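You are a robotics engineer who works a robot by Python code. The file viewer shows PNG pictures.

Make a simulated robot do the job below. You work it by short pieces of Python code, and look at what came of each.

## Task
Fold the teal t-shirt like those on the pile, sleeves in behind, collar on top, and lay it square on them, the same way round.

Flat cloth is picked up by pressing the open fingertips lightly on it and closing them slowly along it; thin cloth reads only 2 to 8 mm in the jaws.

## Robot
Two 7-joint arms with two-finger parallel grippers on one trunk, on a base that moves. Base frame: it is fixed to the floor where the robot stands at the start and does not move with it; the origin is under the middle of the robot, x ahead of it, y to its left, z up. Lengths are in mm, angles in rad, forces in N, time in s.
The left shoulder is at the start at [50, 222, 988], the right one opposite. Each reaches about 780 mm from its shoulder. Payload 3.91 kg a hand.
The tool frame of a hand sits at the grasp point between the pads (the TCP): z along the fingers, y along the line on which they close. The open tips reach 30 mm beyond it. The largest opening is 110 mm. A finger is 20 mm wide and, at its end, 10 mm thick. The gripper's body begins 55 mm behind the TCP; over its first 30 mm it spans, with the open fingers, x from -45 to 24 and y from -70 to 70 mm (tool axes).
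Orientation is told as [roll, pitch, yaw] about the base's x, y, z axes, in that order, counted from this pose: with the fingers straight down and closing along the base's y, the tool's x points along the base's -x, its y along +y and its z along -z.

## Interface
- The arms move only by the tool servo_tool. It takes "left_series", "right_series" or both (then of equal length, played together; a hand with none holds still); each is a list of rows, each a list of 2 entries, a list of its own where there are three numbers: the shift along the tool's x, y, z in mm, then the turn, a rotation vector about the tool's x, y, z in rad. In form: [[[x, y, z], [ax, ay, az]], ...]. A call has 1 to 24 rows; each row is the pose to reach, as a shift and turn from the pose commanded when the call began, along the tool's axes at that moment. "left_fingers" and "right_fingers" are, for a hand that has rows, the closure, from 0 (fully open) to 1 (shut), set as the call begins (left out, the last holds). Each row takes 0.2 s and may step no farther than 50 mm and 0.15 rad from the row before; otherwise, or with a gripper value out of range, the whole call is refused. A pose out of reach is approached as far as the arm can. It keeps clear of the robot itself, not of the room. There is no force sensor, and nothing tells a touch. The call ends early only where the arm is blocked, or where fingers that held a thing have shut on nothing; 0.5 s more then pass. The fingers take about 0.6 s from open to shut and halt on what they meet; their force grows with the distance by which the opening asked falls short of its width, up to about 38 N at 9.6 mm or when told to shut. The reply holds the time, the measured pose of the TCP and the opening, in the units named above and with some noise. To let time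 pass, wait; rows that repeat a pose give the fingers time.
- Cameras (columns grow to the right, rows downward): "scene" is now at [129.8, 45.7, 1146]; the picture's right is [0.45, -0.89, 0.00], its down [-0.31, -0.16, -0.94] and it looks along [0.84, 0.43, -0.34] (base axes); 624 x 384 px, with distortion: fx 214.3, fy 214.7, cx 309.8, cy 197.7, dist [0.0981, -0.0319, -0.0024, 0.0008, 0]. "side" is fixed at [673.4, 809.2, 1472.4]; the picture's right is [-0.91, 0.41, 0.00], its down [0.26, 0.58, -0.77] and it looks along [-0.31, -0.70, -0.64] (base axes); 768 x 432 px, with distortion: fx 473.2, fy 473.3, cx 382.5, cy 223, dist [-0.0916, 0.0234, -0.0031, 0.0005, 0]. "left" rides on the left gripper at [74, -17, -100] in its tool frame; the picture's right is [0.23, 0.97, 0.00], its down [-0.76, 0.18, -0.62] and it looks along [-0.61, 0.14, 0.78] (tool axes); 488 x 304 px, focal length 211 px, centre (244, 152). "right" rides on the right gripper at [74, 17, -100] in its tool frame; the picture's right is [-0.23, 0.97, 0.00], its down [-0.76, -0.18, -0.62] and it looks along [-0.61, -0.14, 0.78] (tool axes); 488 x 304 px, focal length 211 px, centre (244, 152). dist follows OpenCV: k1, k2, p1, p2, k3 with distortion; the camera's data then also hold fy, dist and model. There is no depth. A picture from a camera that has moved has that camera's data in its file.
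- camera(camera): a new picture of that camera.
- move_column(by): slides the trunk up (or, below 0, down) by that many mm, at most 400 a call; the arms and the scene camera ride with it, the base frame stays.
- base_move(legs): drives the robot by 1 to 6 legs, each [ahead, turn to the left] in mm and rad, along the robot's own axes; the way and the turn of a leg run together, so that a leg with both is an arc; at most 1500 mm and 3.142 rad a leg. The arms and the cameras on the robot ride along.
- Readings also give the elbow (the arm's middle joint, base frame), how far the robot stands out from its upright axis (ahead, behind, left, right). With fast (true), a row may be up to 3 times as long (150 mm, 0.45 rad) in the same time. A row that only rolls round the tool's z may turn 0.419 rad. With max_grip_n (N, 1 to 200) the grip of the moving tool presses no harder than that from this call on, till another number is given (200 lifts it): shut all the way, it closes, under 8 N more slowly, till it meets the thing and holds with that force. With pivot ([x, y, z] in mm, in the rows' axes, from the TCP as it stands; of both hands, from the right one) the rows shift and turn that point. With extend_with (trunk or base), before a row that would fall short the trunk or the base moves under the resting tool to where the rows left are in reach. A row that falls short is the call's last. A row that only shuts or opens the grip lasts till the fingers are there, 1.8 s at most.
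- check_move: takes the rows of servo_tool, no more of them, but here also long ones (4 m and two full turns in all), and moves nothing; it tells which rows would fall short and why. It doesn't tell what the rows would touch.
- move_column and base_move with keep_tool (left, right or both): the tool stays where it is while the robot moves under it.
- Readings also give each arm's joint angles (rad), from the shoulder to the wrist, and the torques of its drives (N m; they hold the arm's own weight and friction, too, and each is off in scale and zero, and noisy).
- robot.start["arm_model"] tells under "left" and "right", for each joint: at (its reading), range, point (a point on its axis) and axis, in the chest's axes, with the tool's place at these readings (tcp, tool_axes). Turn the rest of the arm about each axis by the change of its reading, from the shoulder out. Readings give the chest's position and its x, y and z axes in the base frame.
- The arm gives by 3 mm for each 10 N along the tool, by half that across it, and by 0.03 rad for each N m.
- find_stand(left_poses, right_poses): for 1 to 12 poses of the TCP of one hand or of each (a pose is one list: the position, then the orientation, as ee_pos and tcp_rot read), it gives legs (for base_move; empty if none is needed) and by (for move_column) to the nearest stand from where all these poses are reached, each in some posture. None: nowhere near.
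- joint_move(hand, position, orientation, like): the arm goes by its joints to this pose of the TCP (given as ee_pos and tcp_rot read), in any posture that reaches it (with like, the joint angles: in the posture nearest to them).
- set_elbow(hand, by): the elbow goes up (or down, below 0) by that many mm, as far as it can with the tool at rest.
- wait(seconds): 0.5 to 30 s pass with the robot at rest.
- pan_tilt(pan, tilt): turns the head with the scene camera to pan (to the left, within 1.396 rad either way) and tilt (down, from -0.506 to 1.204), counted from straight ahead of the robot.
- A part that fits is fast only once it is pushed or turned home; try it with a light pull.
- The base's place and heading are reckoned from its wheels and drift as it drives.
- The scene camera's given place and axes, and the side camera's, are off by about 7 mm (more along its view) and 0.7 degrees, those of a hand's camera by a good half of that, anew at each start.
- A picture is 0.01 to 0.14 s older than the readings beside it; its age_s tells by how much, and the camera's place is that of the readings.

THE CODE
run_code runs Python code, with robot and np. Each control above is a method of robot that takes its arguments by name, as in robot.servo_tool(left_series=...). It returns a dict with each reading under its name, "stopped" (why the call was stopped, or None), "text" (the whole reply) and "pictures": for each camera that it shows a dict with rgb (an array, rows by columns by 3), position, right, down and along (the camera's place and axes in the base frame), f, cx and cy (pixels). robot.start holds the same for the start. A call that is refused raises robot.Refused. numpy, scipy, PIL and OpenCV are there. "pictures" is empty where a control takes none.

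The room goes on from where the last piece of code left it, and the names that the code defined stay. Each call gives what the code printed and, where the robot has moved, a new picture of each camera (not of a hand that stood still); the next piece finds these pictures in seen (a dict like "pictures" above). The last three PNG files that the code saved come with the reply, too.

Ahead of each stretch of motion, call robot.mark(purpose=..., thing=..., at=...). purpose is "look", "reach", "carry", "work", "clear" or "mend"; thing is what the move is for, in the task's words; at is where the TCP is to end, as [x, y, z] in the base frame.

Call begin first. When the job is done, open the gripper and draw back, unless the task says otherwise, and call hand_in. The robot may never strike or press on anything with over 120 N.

Request:
begin()

```text
The code runs in /workdir/runs/start0.
time: 0.0
left_ee_pos: [302.5, 416.4, 1134.5]
left_tcp_rot: [-0.003, 0.0, -0.002]
left_grip_width: 109.9
left_joint angles: [0.155, 2.449, 0.124, 1.456, 2.45, -1.894, 0.023]
left_joint torques: [3.54, 7.47, 3.0, -4.08, 0.08, -0.05, 0.03]
left_elbow: [34.0, 410.0, 1219.0]
right_ee_pos: [277.7, 31.3, 1141.0]
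right_tcp_rot: [0.0, 0.0, 0.0]
right_grip_width: 109.9
right_joint angles: [2.721, 0.087, -1.801, 1.34, -0.438, 1.765, -1.913]
right_joint torques: [7.74, 4.27, 2.21, -4.31, -0.03, 0.0, -0.02]
right_elbow: [176.0, -229.0, 1258.0]
trunk travel left (down, up): [-230.0, 253.0]
robot x, y, heading: [2.8, -6.3, -0.001]
stands out: [350.0, 290.0, 490.0, 290.0]
chest position: [-0.0, -0.0, 987.7]
chest axes: [[1.0, 0.0, 0.0], [0.0, 1.0, 0.0], [0.0, 0.0, 1.0]]
head pan, tilt: [0.471, 0.351]
at 0 s; pictures: scene, right, left, side
```

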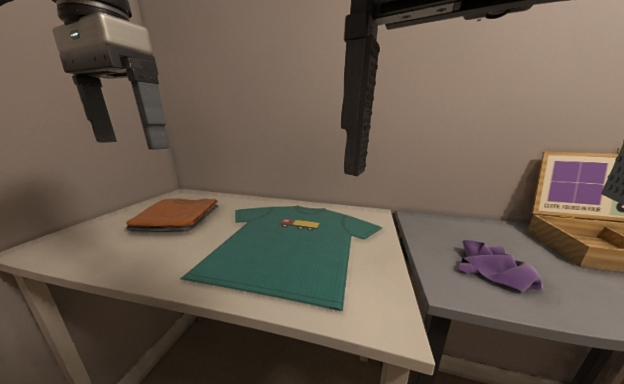

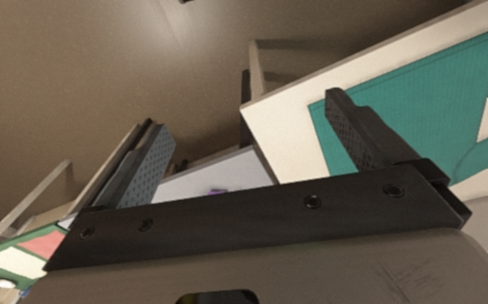

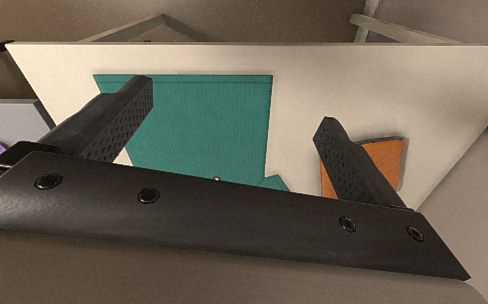

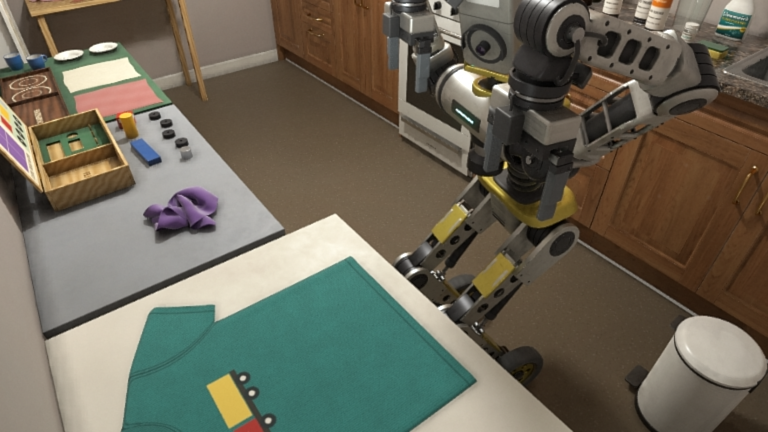

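```python
import numpy as np, cv2, json
from PIL import Image
S=robot.start
print(S.keys())
for k,p in S['pictures'].items():
    print(k,{a:(b if a!='rgb' else b.shape) for a,b in p.items()})
print(S['arm_model'])
def save(img,name,scale=2,crop=None):
    if crop: 
        x0,y0,x1,y1=crop; img=img[y0:y1,x0:x1]
    im=cv2.resize(img,None,fx=scale,fy=scale,interpolation=cv2.INTER_CUBIC)
    Image.fromarray(im).save(name)
save(S['pictures']['scene']['rgb'],'a.png',4,(100,170,420,330))
save(S['pictures']['scene']['rgb'],'b.png',10,(115,185,235,245))
save(S['pictures']['left']['rgb'],'c.png',3)
```

```text
dict_keys(['stopped', 'text', 'time', 'left_ee_pos', 'left_tcp_rot', 'left_grip_width', 'left_joint angles', 'left_joint torques', 'left_elbow', 'right_ee_pos', 'right_tcp_rot', 'right_grip_width', 'right_joint angles', 'right_joint torques', 'right_elbow', 'trunk travel left (down, up)', 'robot x, y, heading', 'stands out', 'chest position', 'chest axes', 'head pan, tilt', 'pictures', 'arm_model'])
scene {'position': array([ 129.8,   45.7, 1146. ]), 'right': array([ 0.4533, -0.8913,  0.    ]), 'down': array([-0.3056, -0.1555, -0.9394]), 'along': array([ 0.8373,  0.4259, -0.3429]), 'f': 214.3, 'cx': 309.8, 'cy': 197.7, 'fy': 214.7, 'dist': array([ 0.0981, -0.0319, -0.0024,  0.0008,  0.    ]), 'model': 'radial', 'age_s': 0.024, 'rgb': (384, 624, 3)}
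right {'position': array([ 203.8,   48.8, 1241. ]), 'right': array([ 2.275e-01,  9.738e-01, -4.000e-04]), 'down': array([ 0.7618, -0.1777,  0.6229]), 'along': array([ 0.6065, -0.142 , -0.7823]), 'f': 210.7, 'cx': 244.0, 'cy': 152.0, 'age_s': 0.02, 'rgb': (304, 488, 3)}
left {'position': array([ 228.4,  399.9, 1235.3]), 'right': array([-0.225 ,  0.9743, -0.0034]), 'down': array([0.7621, 0.1782, 0.6224]), 'along': array([ 0.607 ,  0.1374, -0.7827]), 'f': 210.7, 'cx': 244.0, 'cy': 152.0, 'age_s': 0.028, 'rgb': (304, 488, 3)}
side {'position': array([ 673.4,  809.2, 1472.4]), 'right': array([-0.9142,  0.4053,  0.    ]), 'down': array([ 0.2587,  0.5836, -0.7697]), 'along': array([-0.3119, -0.7037, -0.6384]), 'f': 473.2, 'cx': 382.5, 'cy': 223.0, 'fy': 473.3, 'dist': array([-0.0916,  0.0234, -0.0031,  0.0005,  0.    ]), 'model': 'radial', 'age_s': 0.03, 'rgb': (432, 768, 3)}
{'left': {'at': [0.15516, 2.44887, 0.12462, 1.4563, 2.45044, -1.89316, 0.02217], 'range': [[-1.15192, 2.96706], [-0.40143, 2.56563], [-2.56563, 2.56563], [0.03491, 2.51327], [-2.86234, 2.86234], [-2.00713, 2.00713], [-3.00197, 3.00197]], 'point': [[50.0, 157.8, 0.0], [50.0, 222.2, 0.0], [39.4, 279.3, 67.9], [34.0, 410.4, 230.9], [116.8, 421.2, 274.7], [302.5, 416.9, 336.8], [302.5, 416.7, 281.8]], 'axis': [[0.0, -1.0, 0.0], [0.988, 0.0, 0.1545], [0.1189, -0.6386, -0.7603], [0.2207, 0.7636, -0.6068], [-0.9481, 0.0221, -0.3171], [-0.0243, -0.9997, 0.003], [-0.0002, 0.003, 1.0]], 'slides': [False, False, False, False, False, False, False], 'tcp': [302.5, 416.3, 146.8], 'tool_axes': [[-1.0, 0.0022, -0.0003], [0.0022, 1.0, -0.003], [0.0002, -0.003, -1.0]]}, 'right': {'at': [2.72027, 0.08779, -1.80066, 1.34111, -0.43808, 1.764, -1.91271], 'range': [[-1.15192, 2.96706], [-0.40143, 2.56563], [-2.56563, 2.56563], [0.03491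, 2.51327], [-2.86234, 2.86234], [-2.00713, 2.00713], [-3.00197, 3.00197]], 'point': [[50.0, -157.8, 0.0], [50.0, -222.2, 0.0], [86.4, -230.1, 81.2], [176.1, -228.9, 270.2], [213.3, -149.9, 305.7], [277.7, 31.2, 343.3], [277.7, 31.2, 288.3]], 'axis': [[0.0, -1.0, 0.0], [0.9125, 0.0, -0.409], [0.4074, -0.0877, 0.909], [-0.8804, 0.2269, 0.4165], [0.3292, 0.9245, 0.1922], [-0.9421, 0.3354, 0.0001], [-0.0001, 0.0003, -1.0]], 'slides': [False, False, False, False, False, False, False], 'tcp': [277.7, 31.2, 153.3], 'tool_axes': [[-1.0, 0.0002, 0.0001], [0.0002, 1.0, 0.0003], [-0.0001, 0.0003, -1.0]]}}
at 0 s; pictures: a.png, b.png, c.png
```

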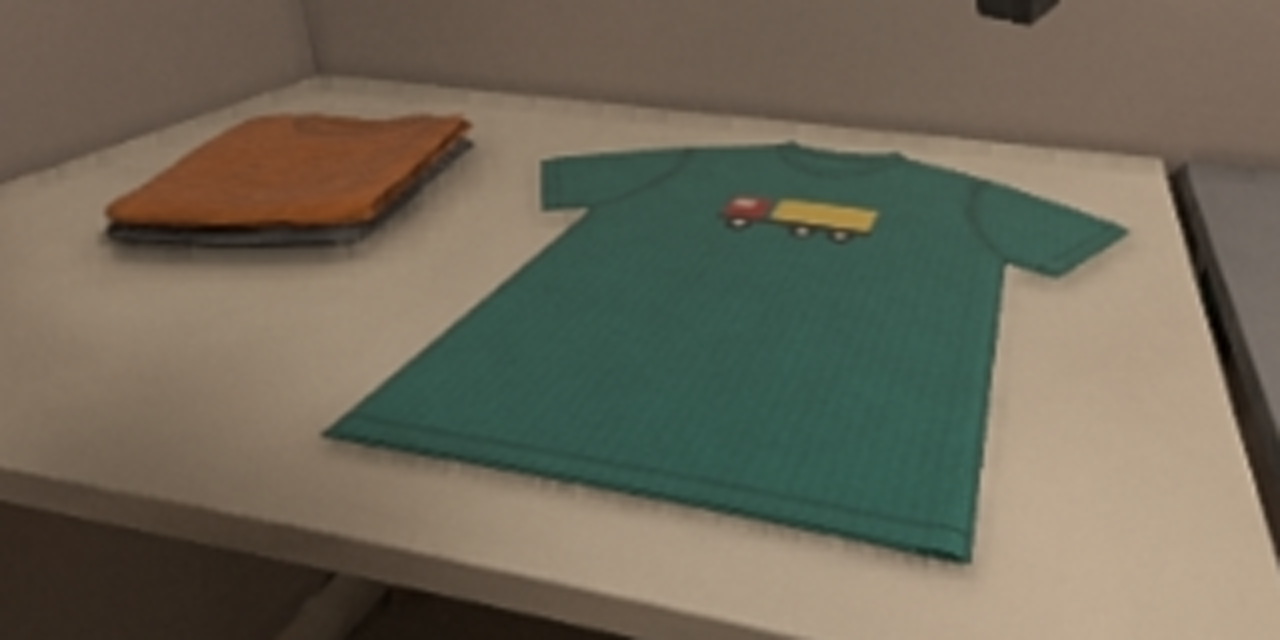

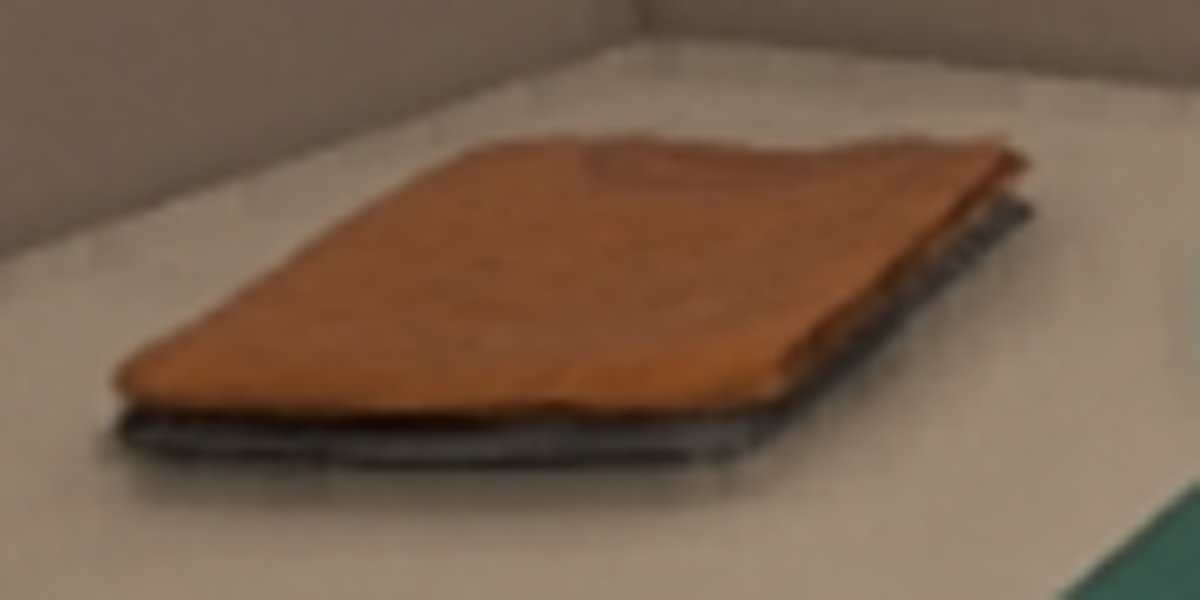

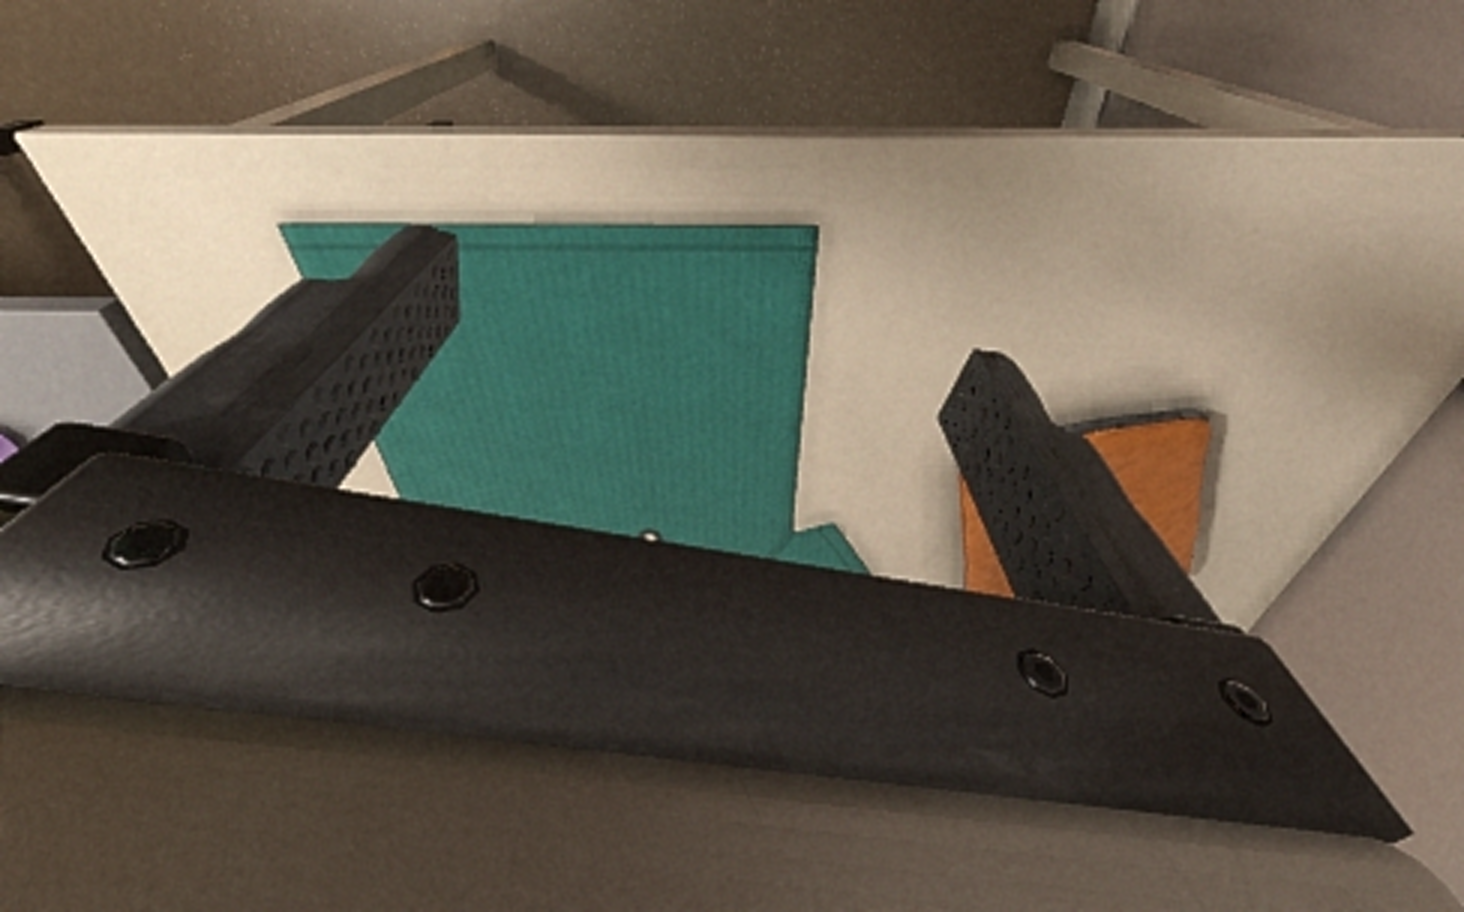

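```python
def ray(p,uv):
    K=np.array([[p['f'],0,p['cx']],[0,p.get('fy',p['f']),p['cy']],[0,0,1]])
    d=np.array(p.get('dist',np.zeros(5)),float)
    n=cv2.undistortPointsIter(np.array([[uv]],float),K,d,None,None,(cv2.TERM_CRITERIA_COUNT|cv2.TERM_CRITERIA_EPS,100,1e-9))[0,0]
    v=n[0]*p['right']+n[1]*p['down']+p['along']
    return np.array(p['position'],float),v/np.linalg.norm(v)
def onz(p,uv,z):
    o,v=ray(p,uv); return o+v*(z-o[2])/v[2]
def proj(p,X):
    X=np.atleast_2d(np.array(X,float))-p['position']
    c=np.stack([X@p['right'],X@p['down'],X@p['along']],1)
    K=np.array([[p['f'],0,p['cx']],[0,p.get('fy',p['f']),p['cy']],[0,0,1]])
    d=np.array(p.get('dist',np.zeros(5)),float)
    return cv2.projectPoints(c,np.zeros(3),np.zeros(3),K,d)[0][:,0]
def tri(obs):
    A=np.zeros((3,3));b=np.zeros(3);R=[]
    for p,uv in obs:
        o,v=ray(p,uv);M=np.eye(3)-np.outer(v,v);A+=M;b+=M@o;R.append((o,M))
    X=np.linalg.solve(A,b)
    return X.round(1),[round(float(np.linalg.norm(M@(X-o))),1) for o,M in R]
P=S['pictures']
sc,sd,lf,rt=P['scene'],P['side'],P['left'],P['right']
print('hemR',tri([(sc,(342.5,310)),(sd,(352,257)),(lf,(93,74.5)),(rt,(307,105))]))
print('hemL',tri([(sc,(180.5,278.5)),(sd,(476,381)),(lf,(272.5,75))]))
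print('table corner',tri([(sc,(435,365)),(sd,(336,214)),(lf,(5.5,44)),(rt,(240.5,107))]))
print('armpitR',tri([(sc,(351,235.5)),(sd,(215,322))]))
print('sleeveR low',tri([(sc,(364,239)),(sd,(214,305))]))
print('sleeveR top',tri([(sc,(382,227.5)),(sd,(151,308))]))
print('armpitL',tri([(sc,(246.5,222)),(lf,(265,177))]))
save(sd['rgb'],'a.png',3,(0,200,500,432))
save(sc['rgb'],'b.png',8,(225,190,390,250))
save(rt['rgb'],'c.png',3)
```

```text
hemR (array([443. , 135.8, 799.6]), [1.2, 4.9, 7.3, 3.9])
hemL (array([362.5, 490.7, 797.4]), [4.3, 4.8, 5.2])
table corner (array([420.5, -15.2, 794.5]), [1.1, 6.0, 8.2, 5.5])
armpitR (array([733. , 201.9, 796.8]), [2.7, 2.7])
sleeveR low (array([728.6, 160.2, 797.5]), [2.0, 2.0])
sleeveR top (array([839.7, 123.6, 796.3]), [4.8, 4.8])
armpitL (array([639. , 555.1, 804.6]), [0.5, 0.5])
at 0 s; pictures: a.png, b.png, c.png
```

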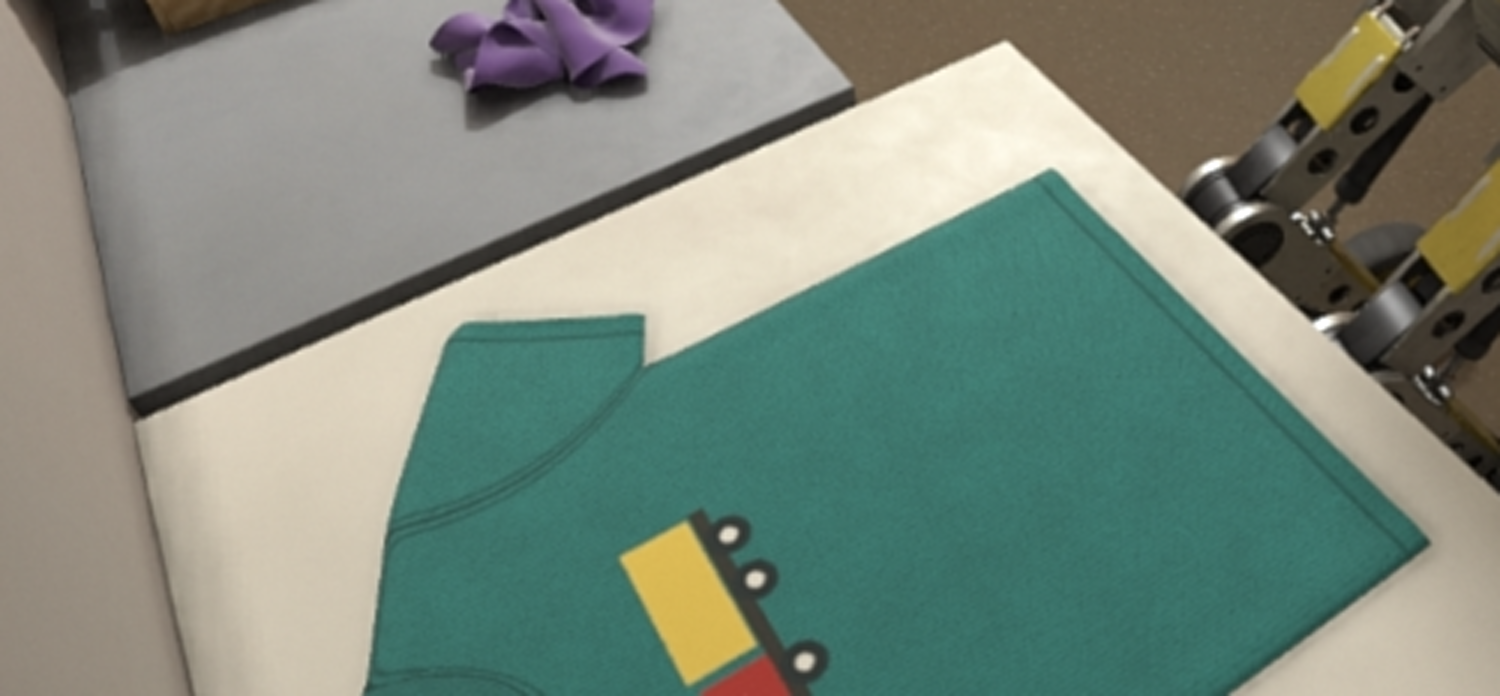

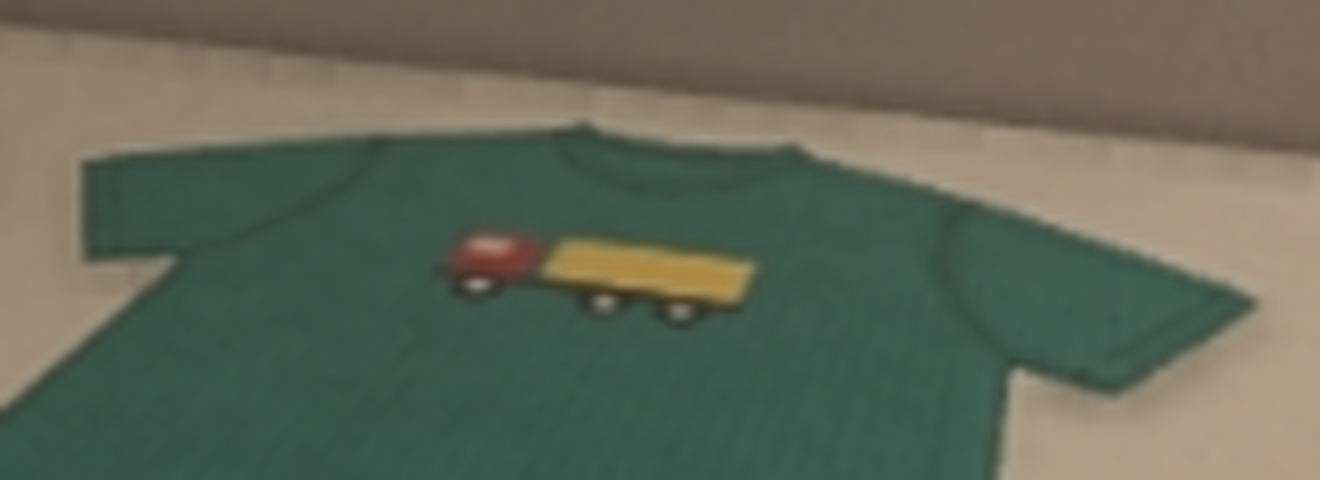

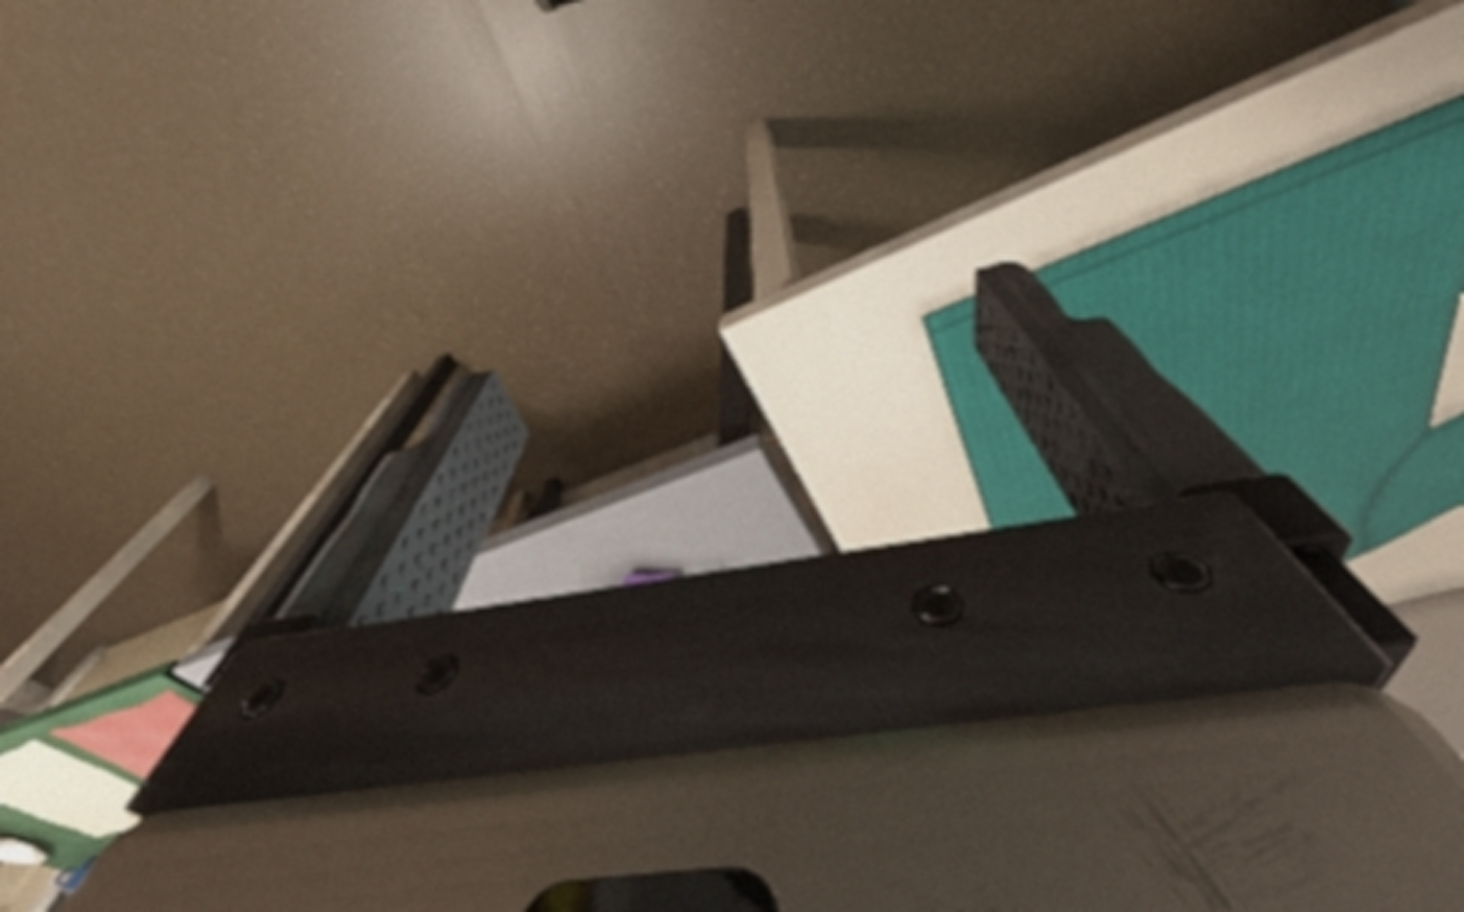

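```python
TH=np.arctan2(443-362.5,490.7-135.8); print(TH)
def ortho(p,z,xr=(200,1100),yr=(-100,1250),s=1.0,grid=True):
    xs=np.arange(xr[1],xr[0],-1/s); ys=np.arange(yr[1],yr[0],-1/s)
    Y,X=np.meshgrid(ys,xs)
    pts=np.stack([X.ravel(),Y.ravel(),np.full(X.size,z)],1)
    D=pts-p['position']
    c=np.stack([D@p['right'],D@p['down'],D@p['along']],1)
    x=c[:,0]/c[:,2];y=c[:,1]/c[:,2];r2=x*x+y*y
    k1,k2,p1,p2,k3=p.get('dist',np.zeros(5))
    f=1+k1*r2+k2*r2**2
    xd=x*f+2*p1*x*y+p2*(r2+2*x*x); yd=y*f+p1*(r2+2*y*y)+2*p2*x*y
    u=p['f']*xd+p['cx'];v=p.get('fy',p['f'])*yd+p['cy']
    bad=(c[:,2]<=0)|(r2>3.2)
    u[bad]=-10;v[bad]=-10
    im=cv2.remap(p['rgb'],u.reshape(X.shape).astype('f4'),v.reshape(X.shape).astype('f4'),cv2.INTER_CUBIC)
    if grid:
        for gx in range(int(np.ceil(xr[0]/100))*100,xr[1],100):
            r=int((xr[1]-gx)*s);cv2.line(im,(0,r),(im.shape[1],r),(255,255,255),1);cv2.putText(im,str(gx),(2,r-2),0,0.45,(255,255,0),1)
        for gy in range(int(np.ceil(yr[0]/100))*100,yr[1],100):
            cc=int((yr[1]-gy)*s);cv2.line(im,(cc,0),(cc,im.shape[0]),(255,255,255),1);cv2.putText(im,str(gy),(cc+2,12),0,0.45,(255,255,0),1)
    return im
Image.fromarray(ortho(sc,797)).save('a.png')
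Image.fromarray(ortho(sd,797)).save('b.png')
Image.fromarray(ortho(lf,797)).save('c.png')
```

```text
0.22305030736476786
at 0 s; pictures: a.png, b.png, c.png
```

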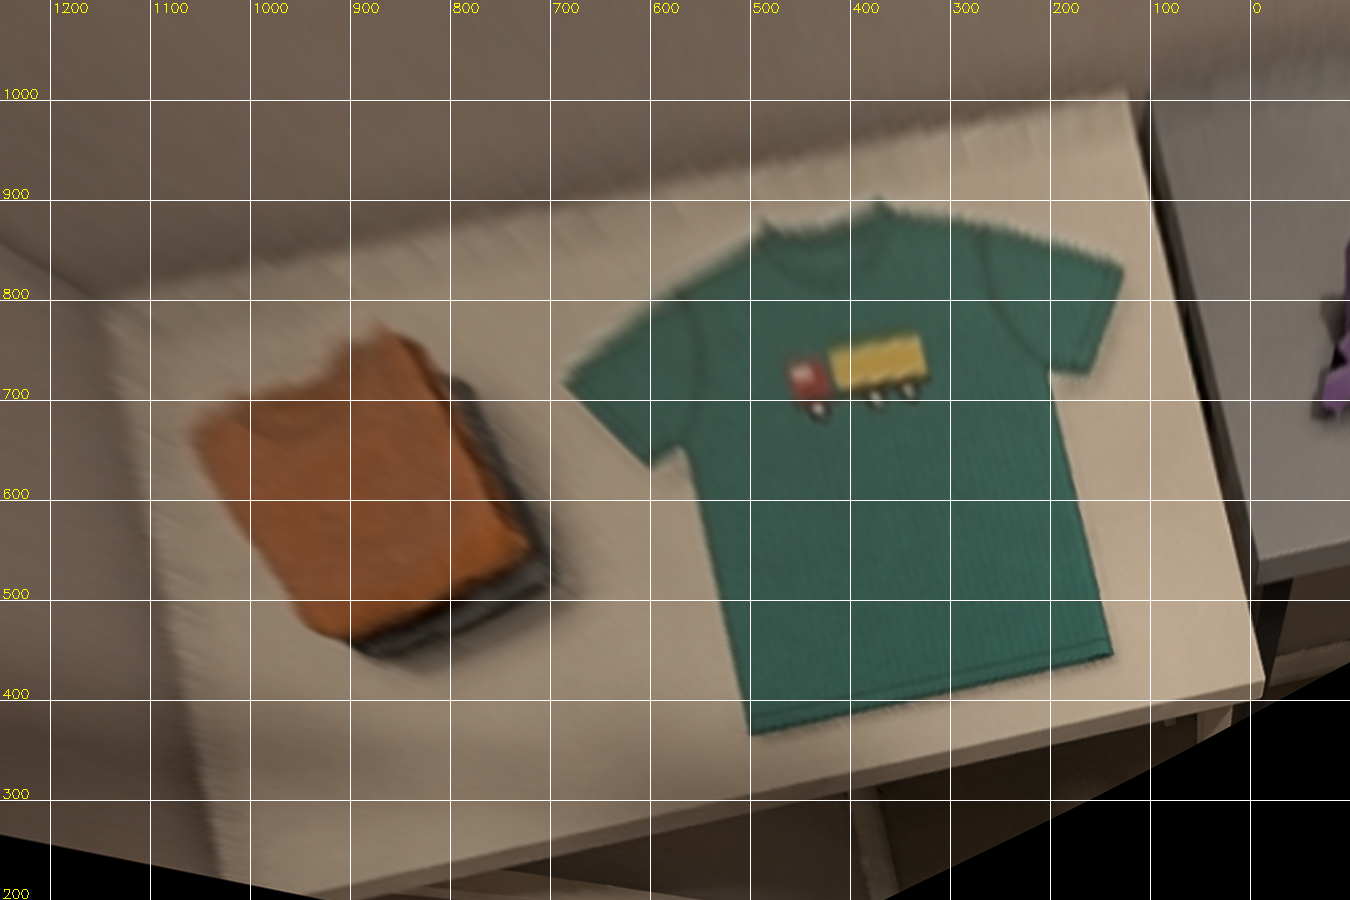

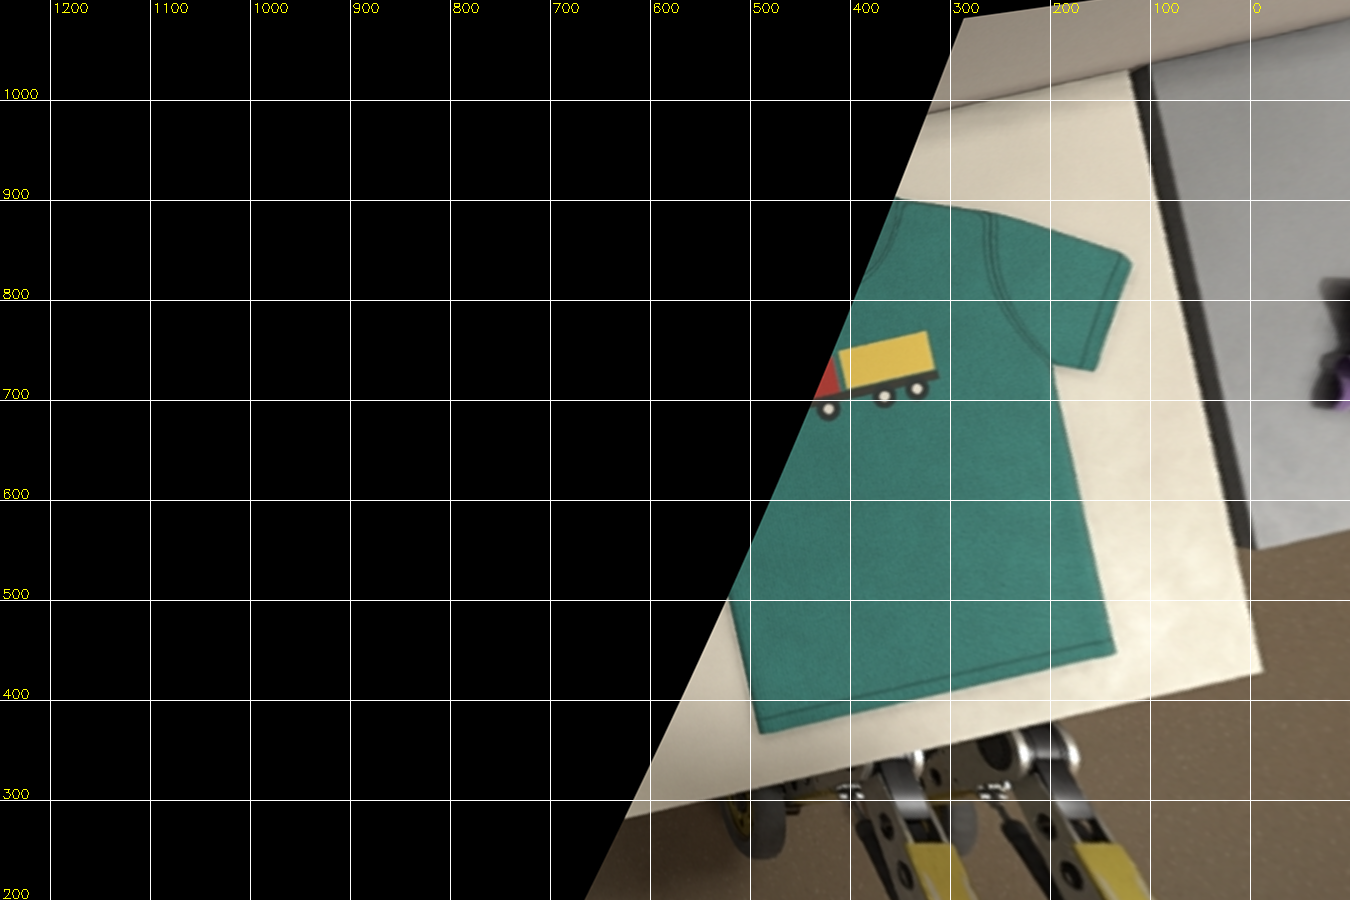

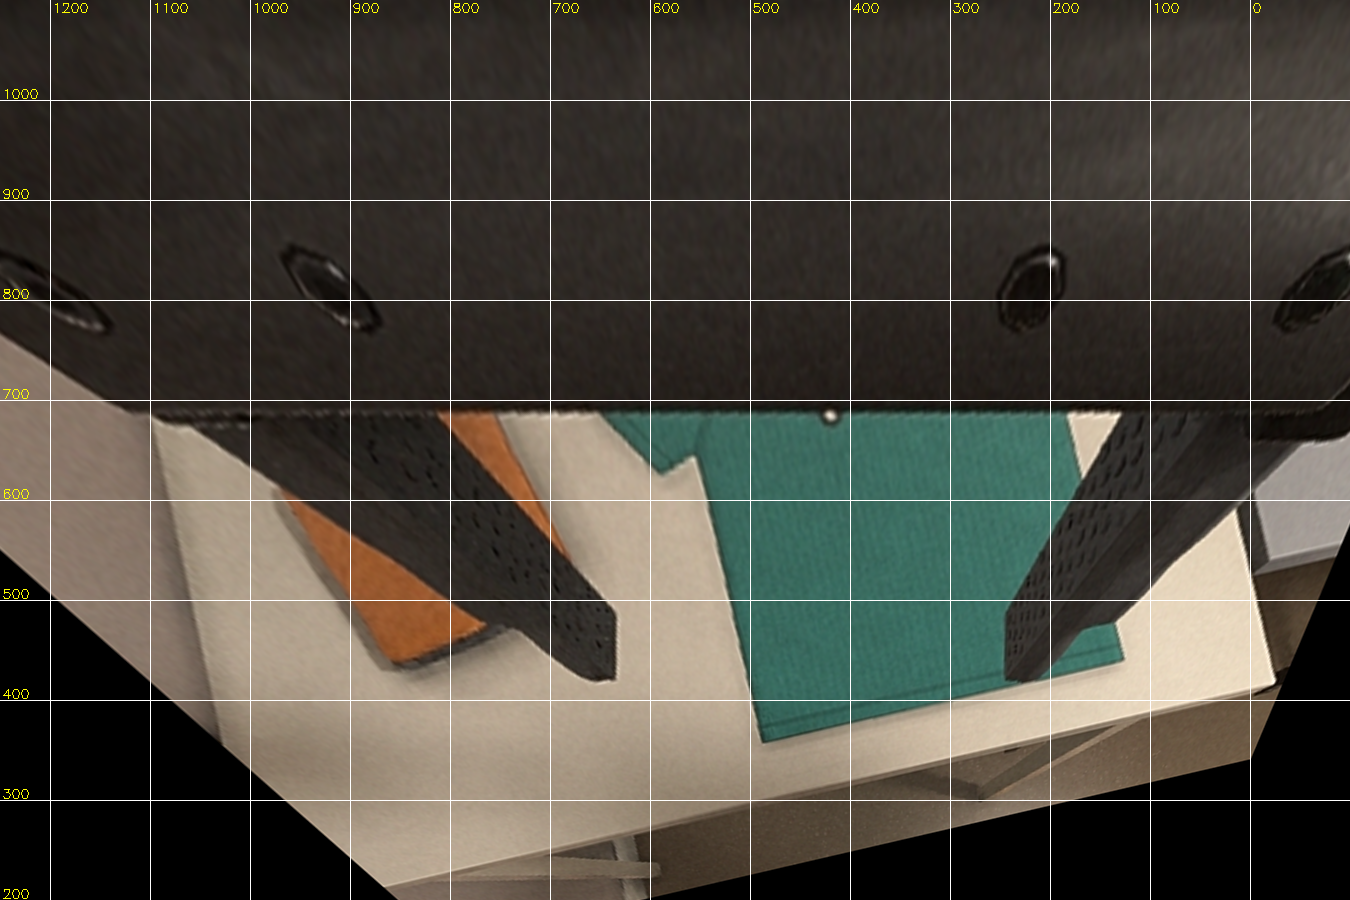

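```python
save(sd['rgb'],'a.png',3,(350,0,740,400))
save(lf['rgb'],'b.png',8,(300,110,440,220))
save(sd['rgb'],'c.png',8,(100,340,260,432))
```

```text
at 0 s; pictures: a.png, b.png, c.png
```

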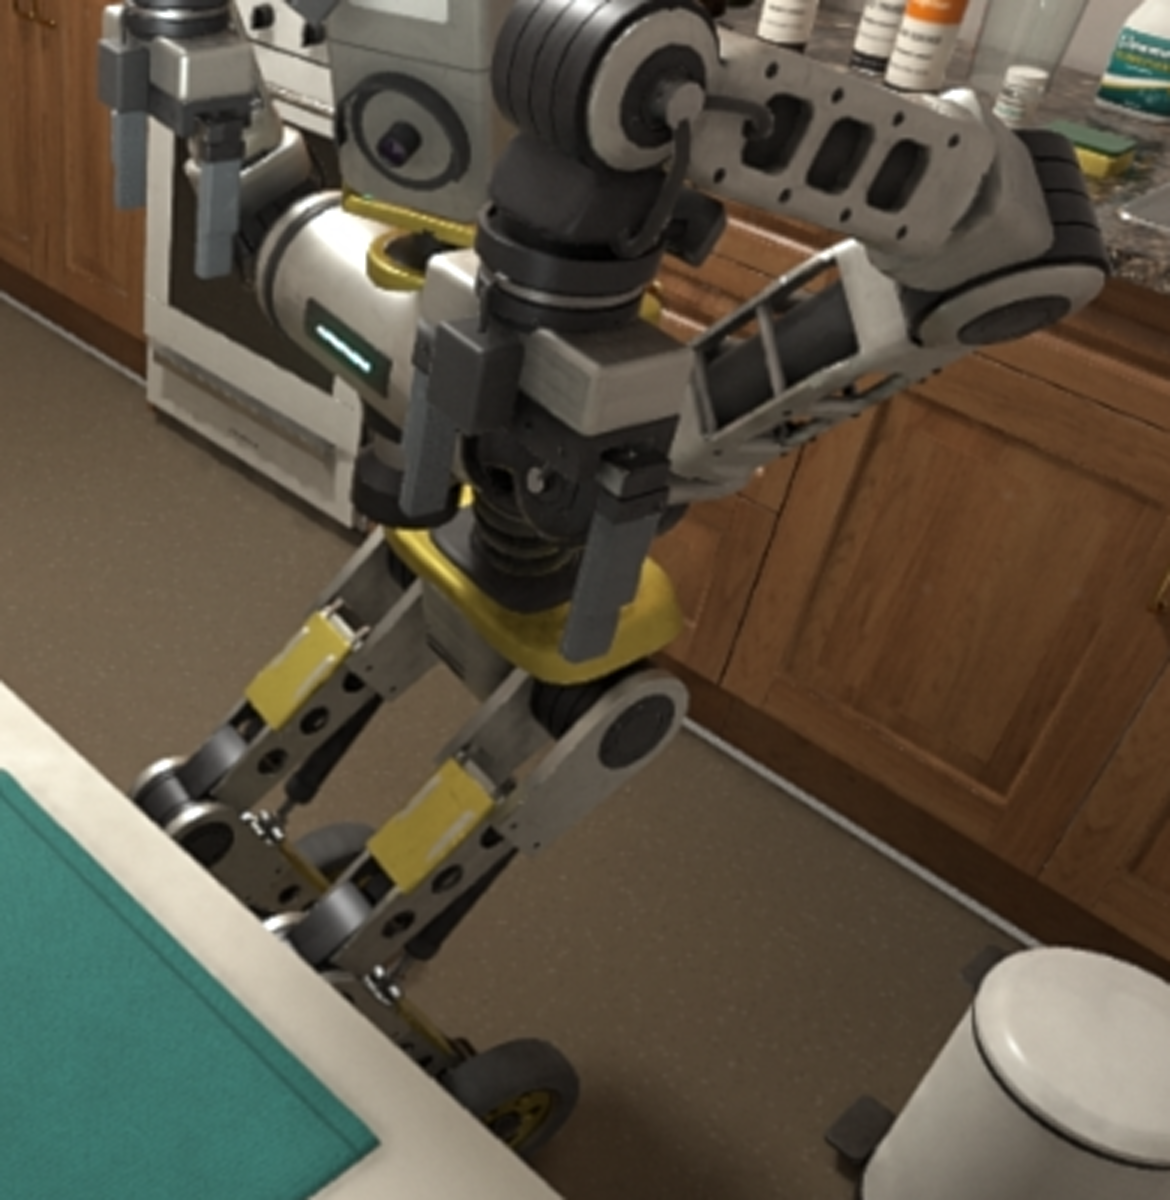

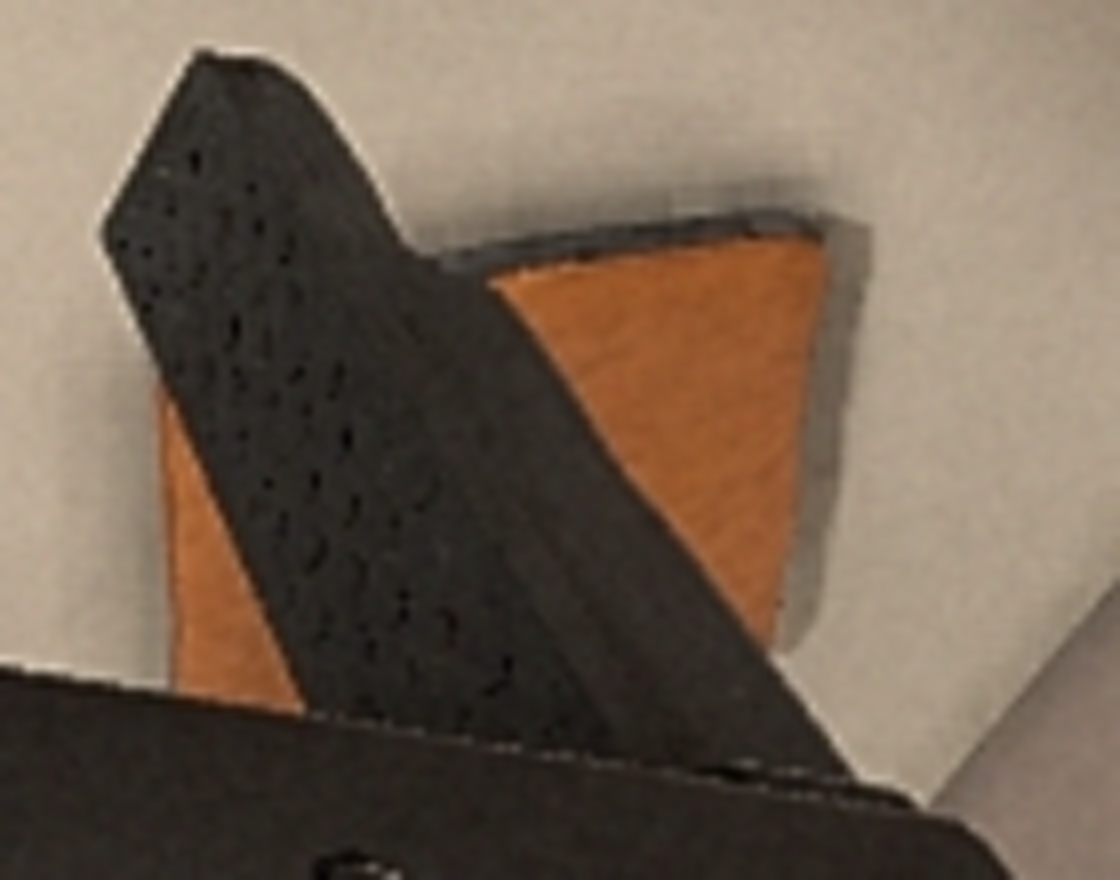

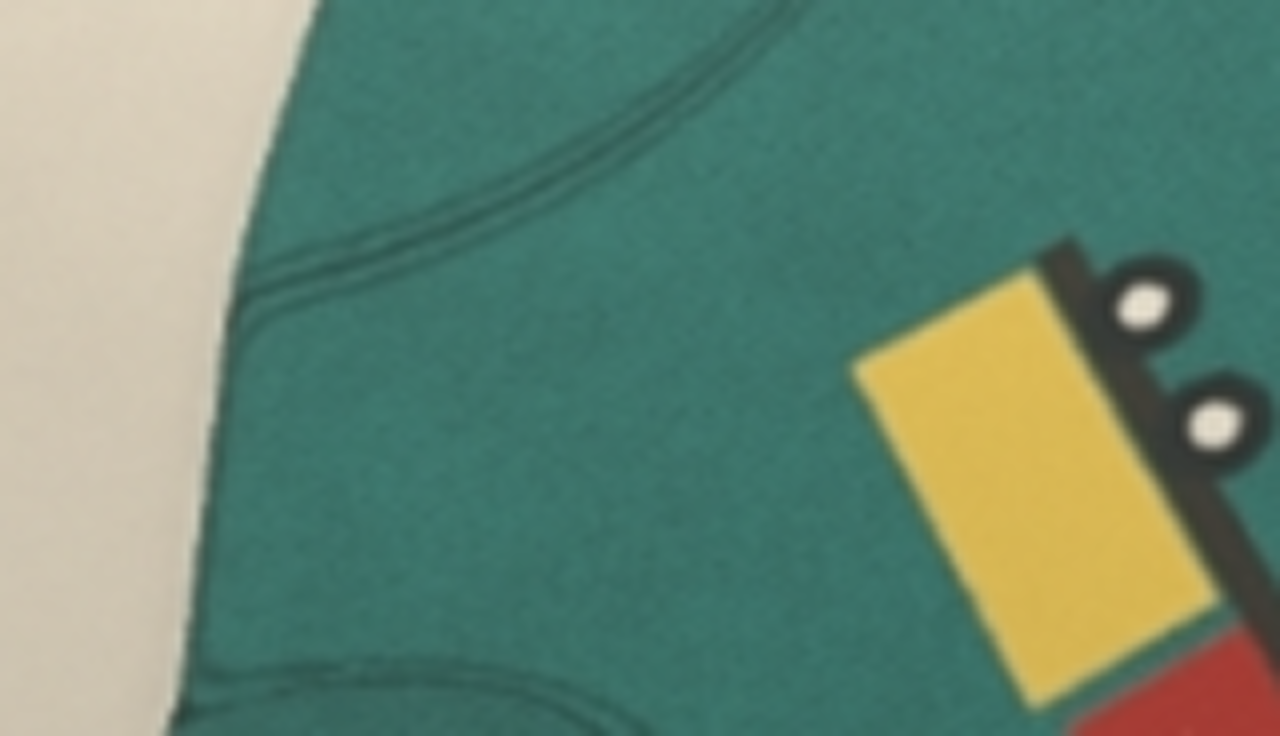

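```python
from scipy.optimize import least_squares
def sym(uvR,uvL):
    f=lambda q:np.r_[proj(sd,[q[0],-q[1],q[2]])[0]-uvR,proj(sd,[q[0],q[1],q[2]])[0]-uvL]
    r=least_squares(f,[100,100,500]);return r.x.round(0),np.abs(r.fun).max().round(1)
c=lambda x,y:np.array([350+x/3,y/3])
print('plate top',sym(c(325,620),c(465,770)))
print('plate bottom',sym(c(262,708),c(388,868)))
print('knee',sym(c(160,770),c(290,925)))
print('pelvis corner',sym(c(392,540),c(550,675)))
print('wheel top',sym(c(335,828),c(525,1045)))
def ony(p,uv,y):
    o,v=ray(p,uv); return (o+v*(y-o[1])/v[1]).round()
print('hip L',ony(sd,c(635,725),150),ony(sd,c(635,725),170))
print('pelvis front mid',ony(sd,c(465,615),0),'led',ony(sd,c(345,345),0),ony(sd,c(345,345),-60))
print('bin pedal',onz(sd,c(860,1130),10),'bin lid',onz(sd,(722,352),300),onz(sd,(722,352),400))
for uv in [(400,135),(470,175),(600,245),(690,315)]: print('cab',onz(sd,uv,0))
print('pile nearL',tri([(sc,(127,223)),(lf,(403,140))]))
print('pile grey nearL',tri([(sc,(127,228.5)),(lf,(402,137.5))]))
Image.fromarray(ortho(sc,828,(350,850),(600,1100),2)).save('a.png')
Image.fromarray(ortho(lf,828,(350,850),(600,1100),2)).save('b.png')
Image.fromarray(ortho(sd,0,(-1100,600),(-1000,1000),0.6)).save('c.png')
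```

```text
plate top (array([ 14., 119., 611.]), np.float64(0.2))
plate bottom (array([ 78., 120., 515.]), np.float64(0.3))
knee (array([184., 119., 478.]), np.float64(2.6))
pelvis corner (array([-56., 118., 692.]), np.float64(1.4))
wheel top (array([-94., 183., 215.]), np.float64(2.0))
hip L [-146.  150.  631.] [-121.  170.  657.]
pelvis front mid [-57.   0. 678.] led [112.  -0. 985.] [ 71. -60. 949.]
bin pedal [-520.43209967  352.75981751   10.        ] bin lid [-589.90164075  497.98678583  300.        ] [-482.14817429  524.53175463  400.        ]
cab [ -498.18868164 -1562.19430642     0.        ]
cab [-661.1817261  -998.64425545    0.        ]
cab [-912.97580515 -249.82369687    0.        ]
cab [-951.55907947  235.24784199    0.        ]
pile nearL (array([420.6, 813.6, 841.1]), [3.1, 3.1])
pile grey nearL (array([425.2, 832.2, 816.7]), [1.7, 1.7])
at 0 s; pictures: a.png, b.png, c.png
```

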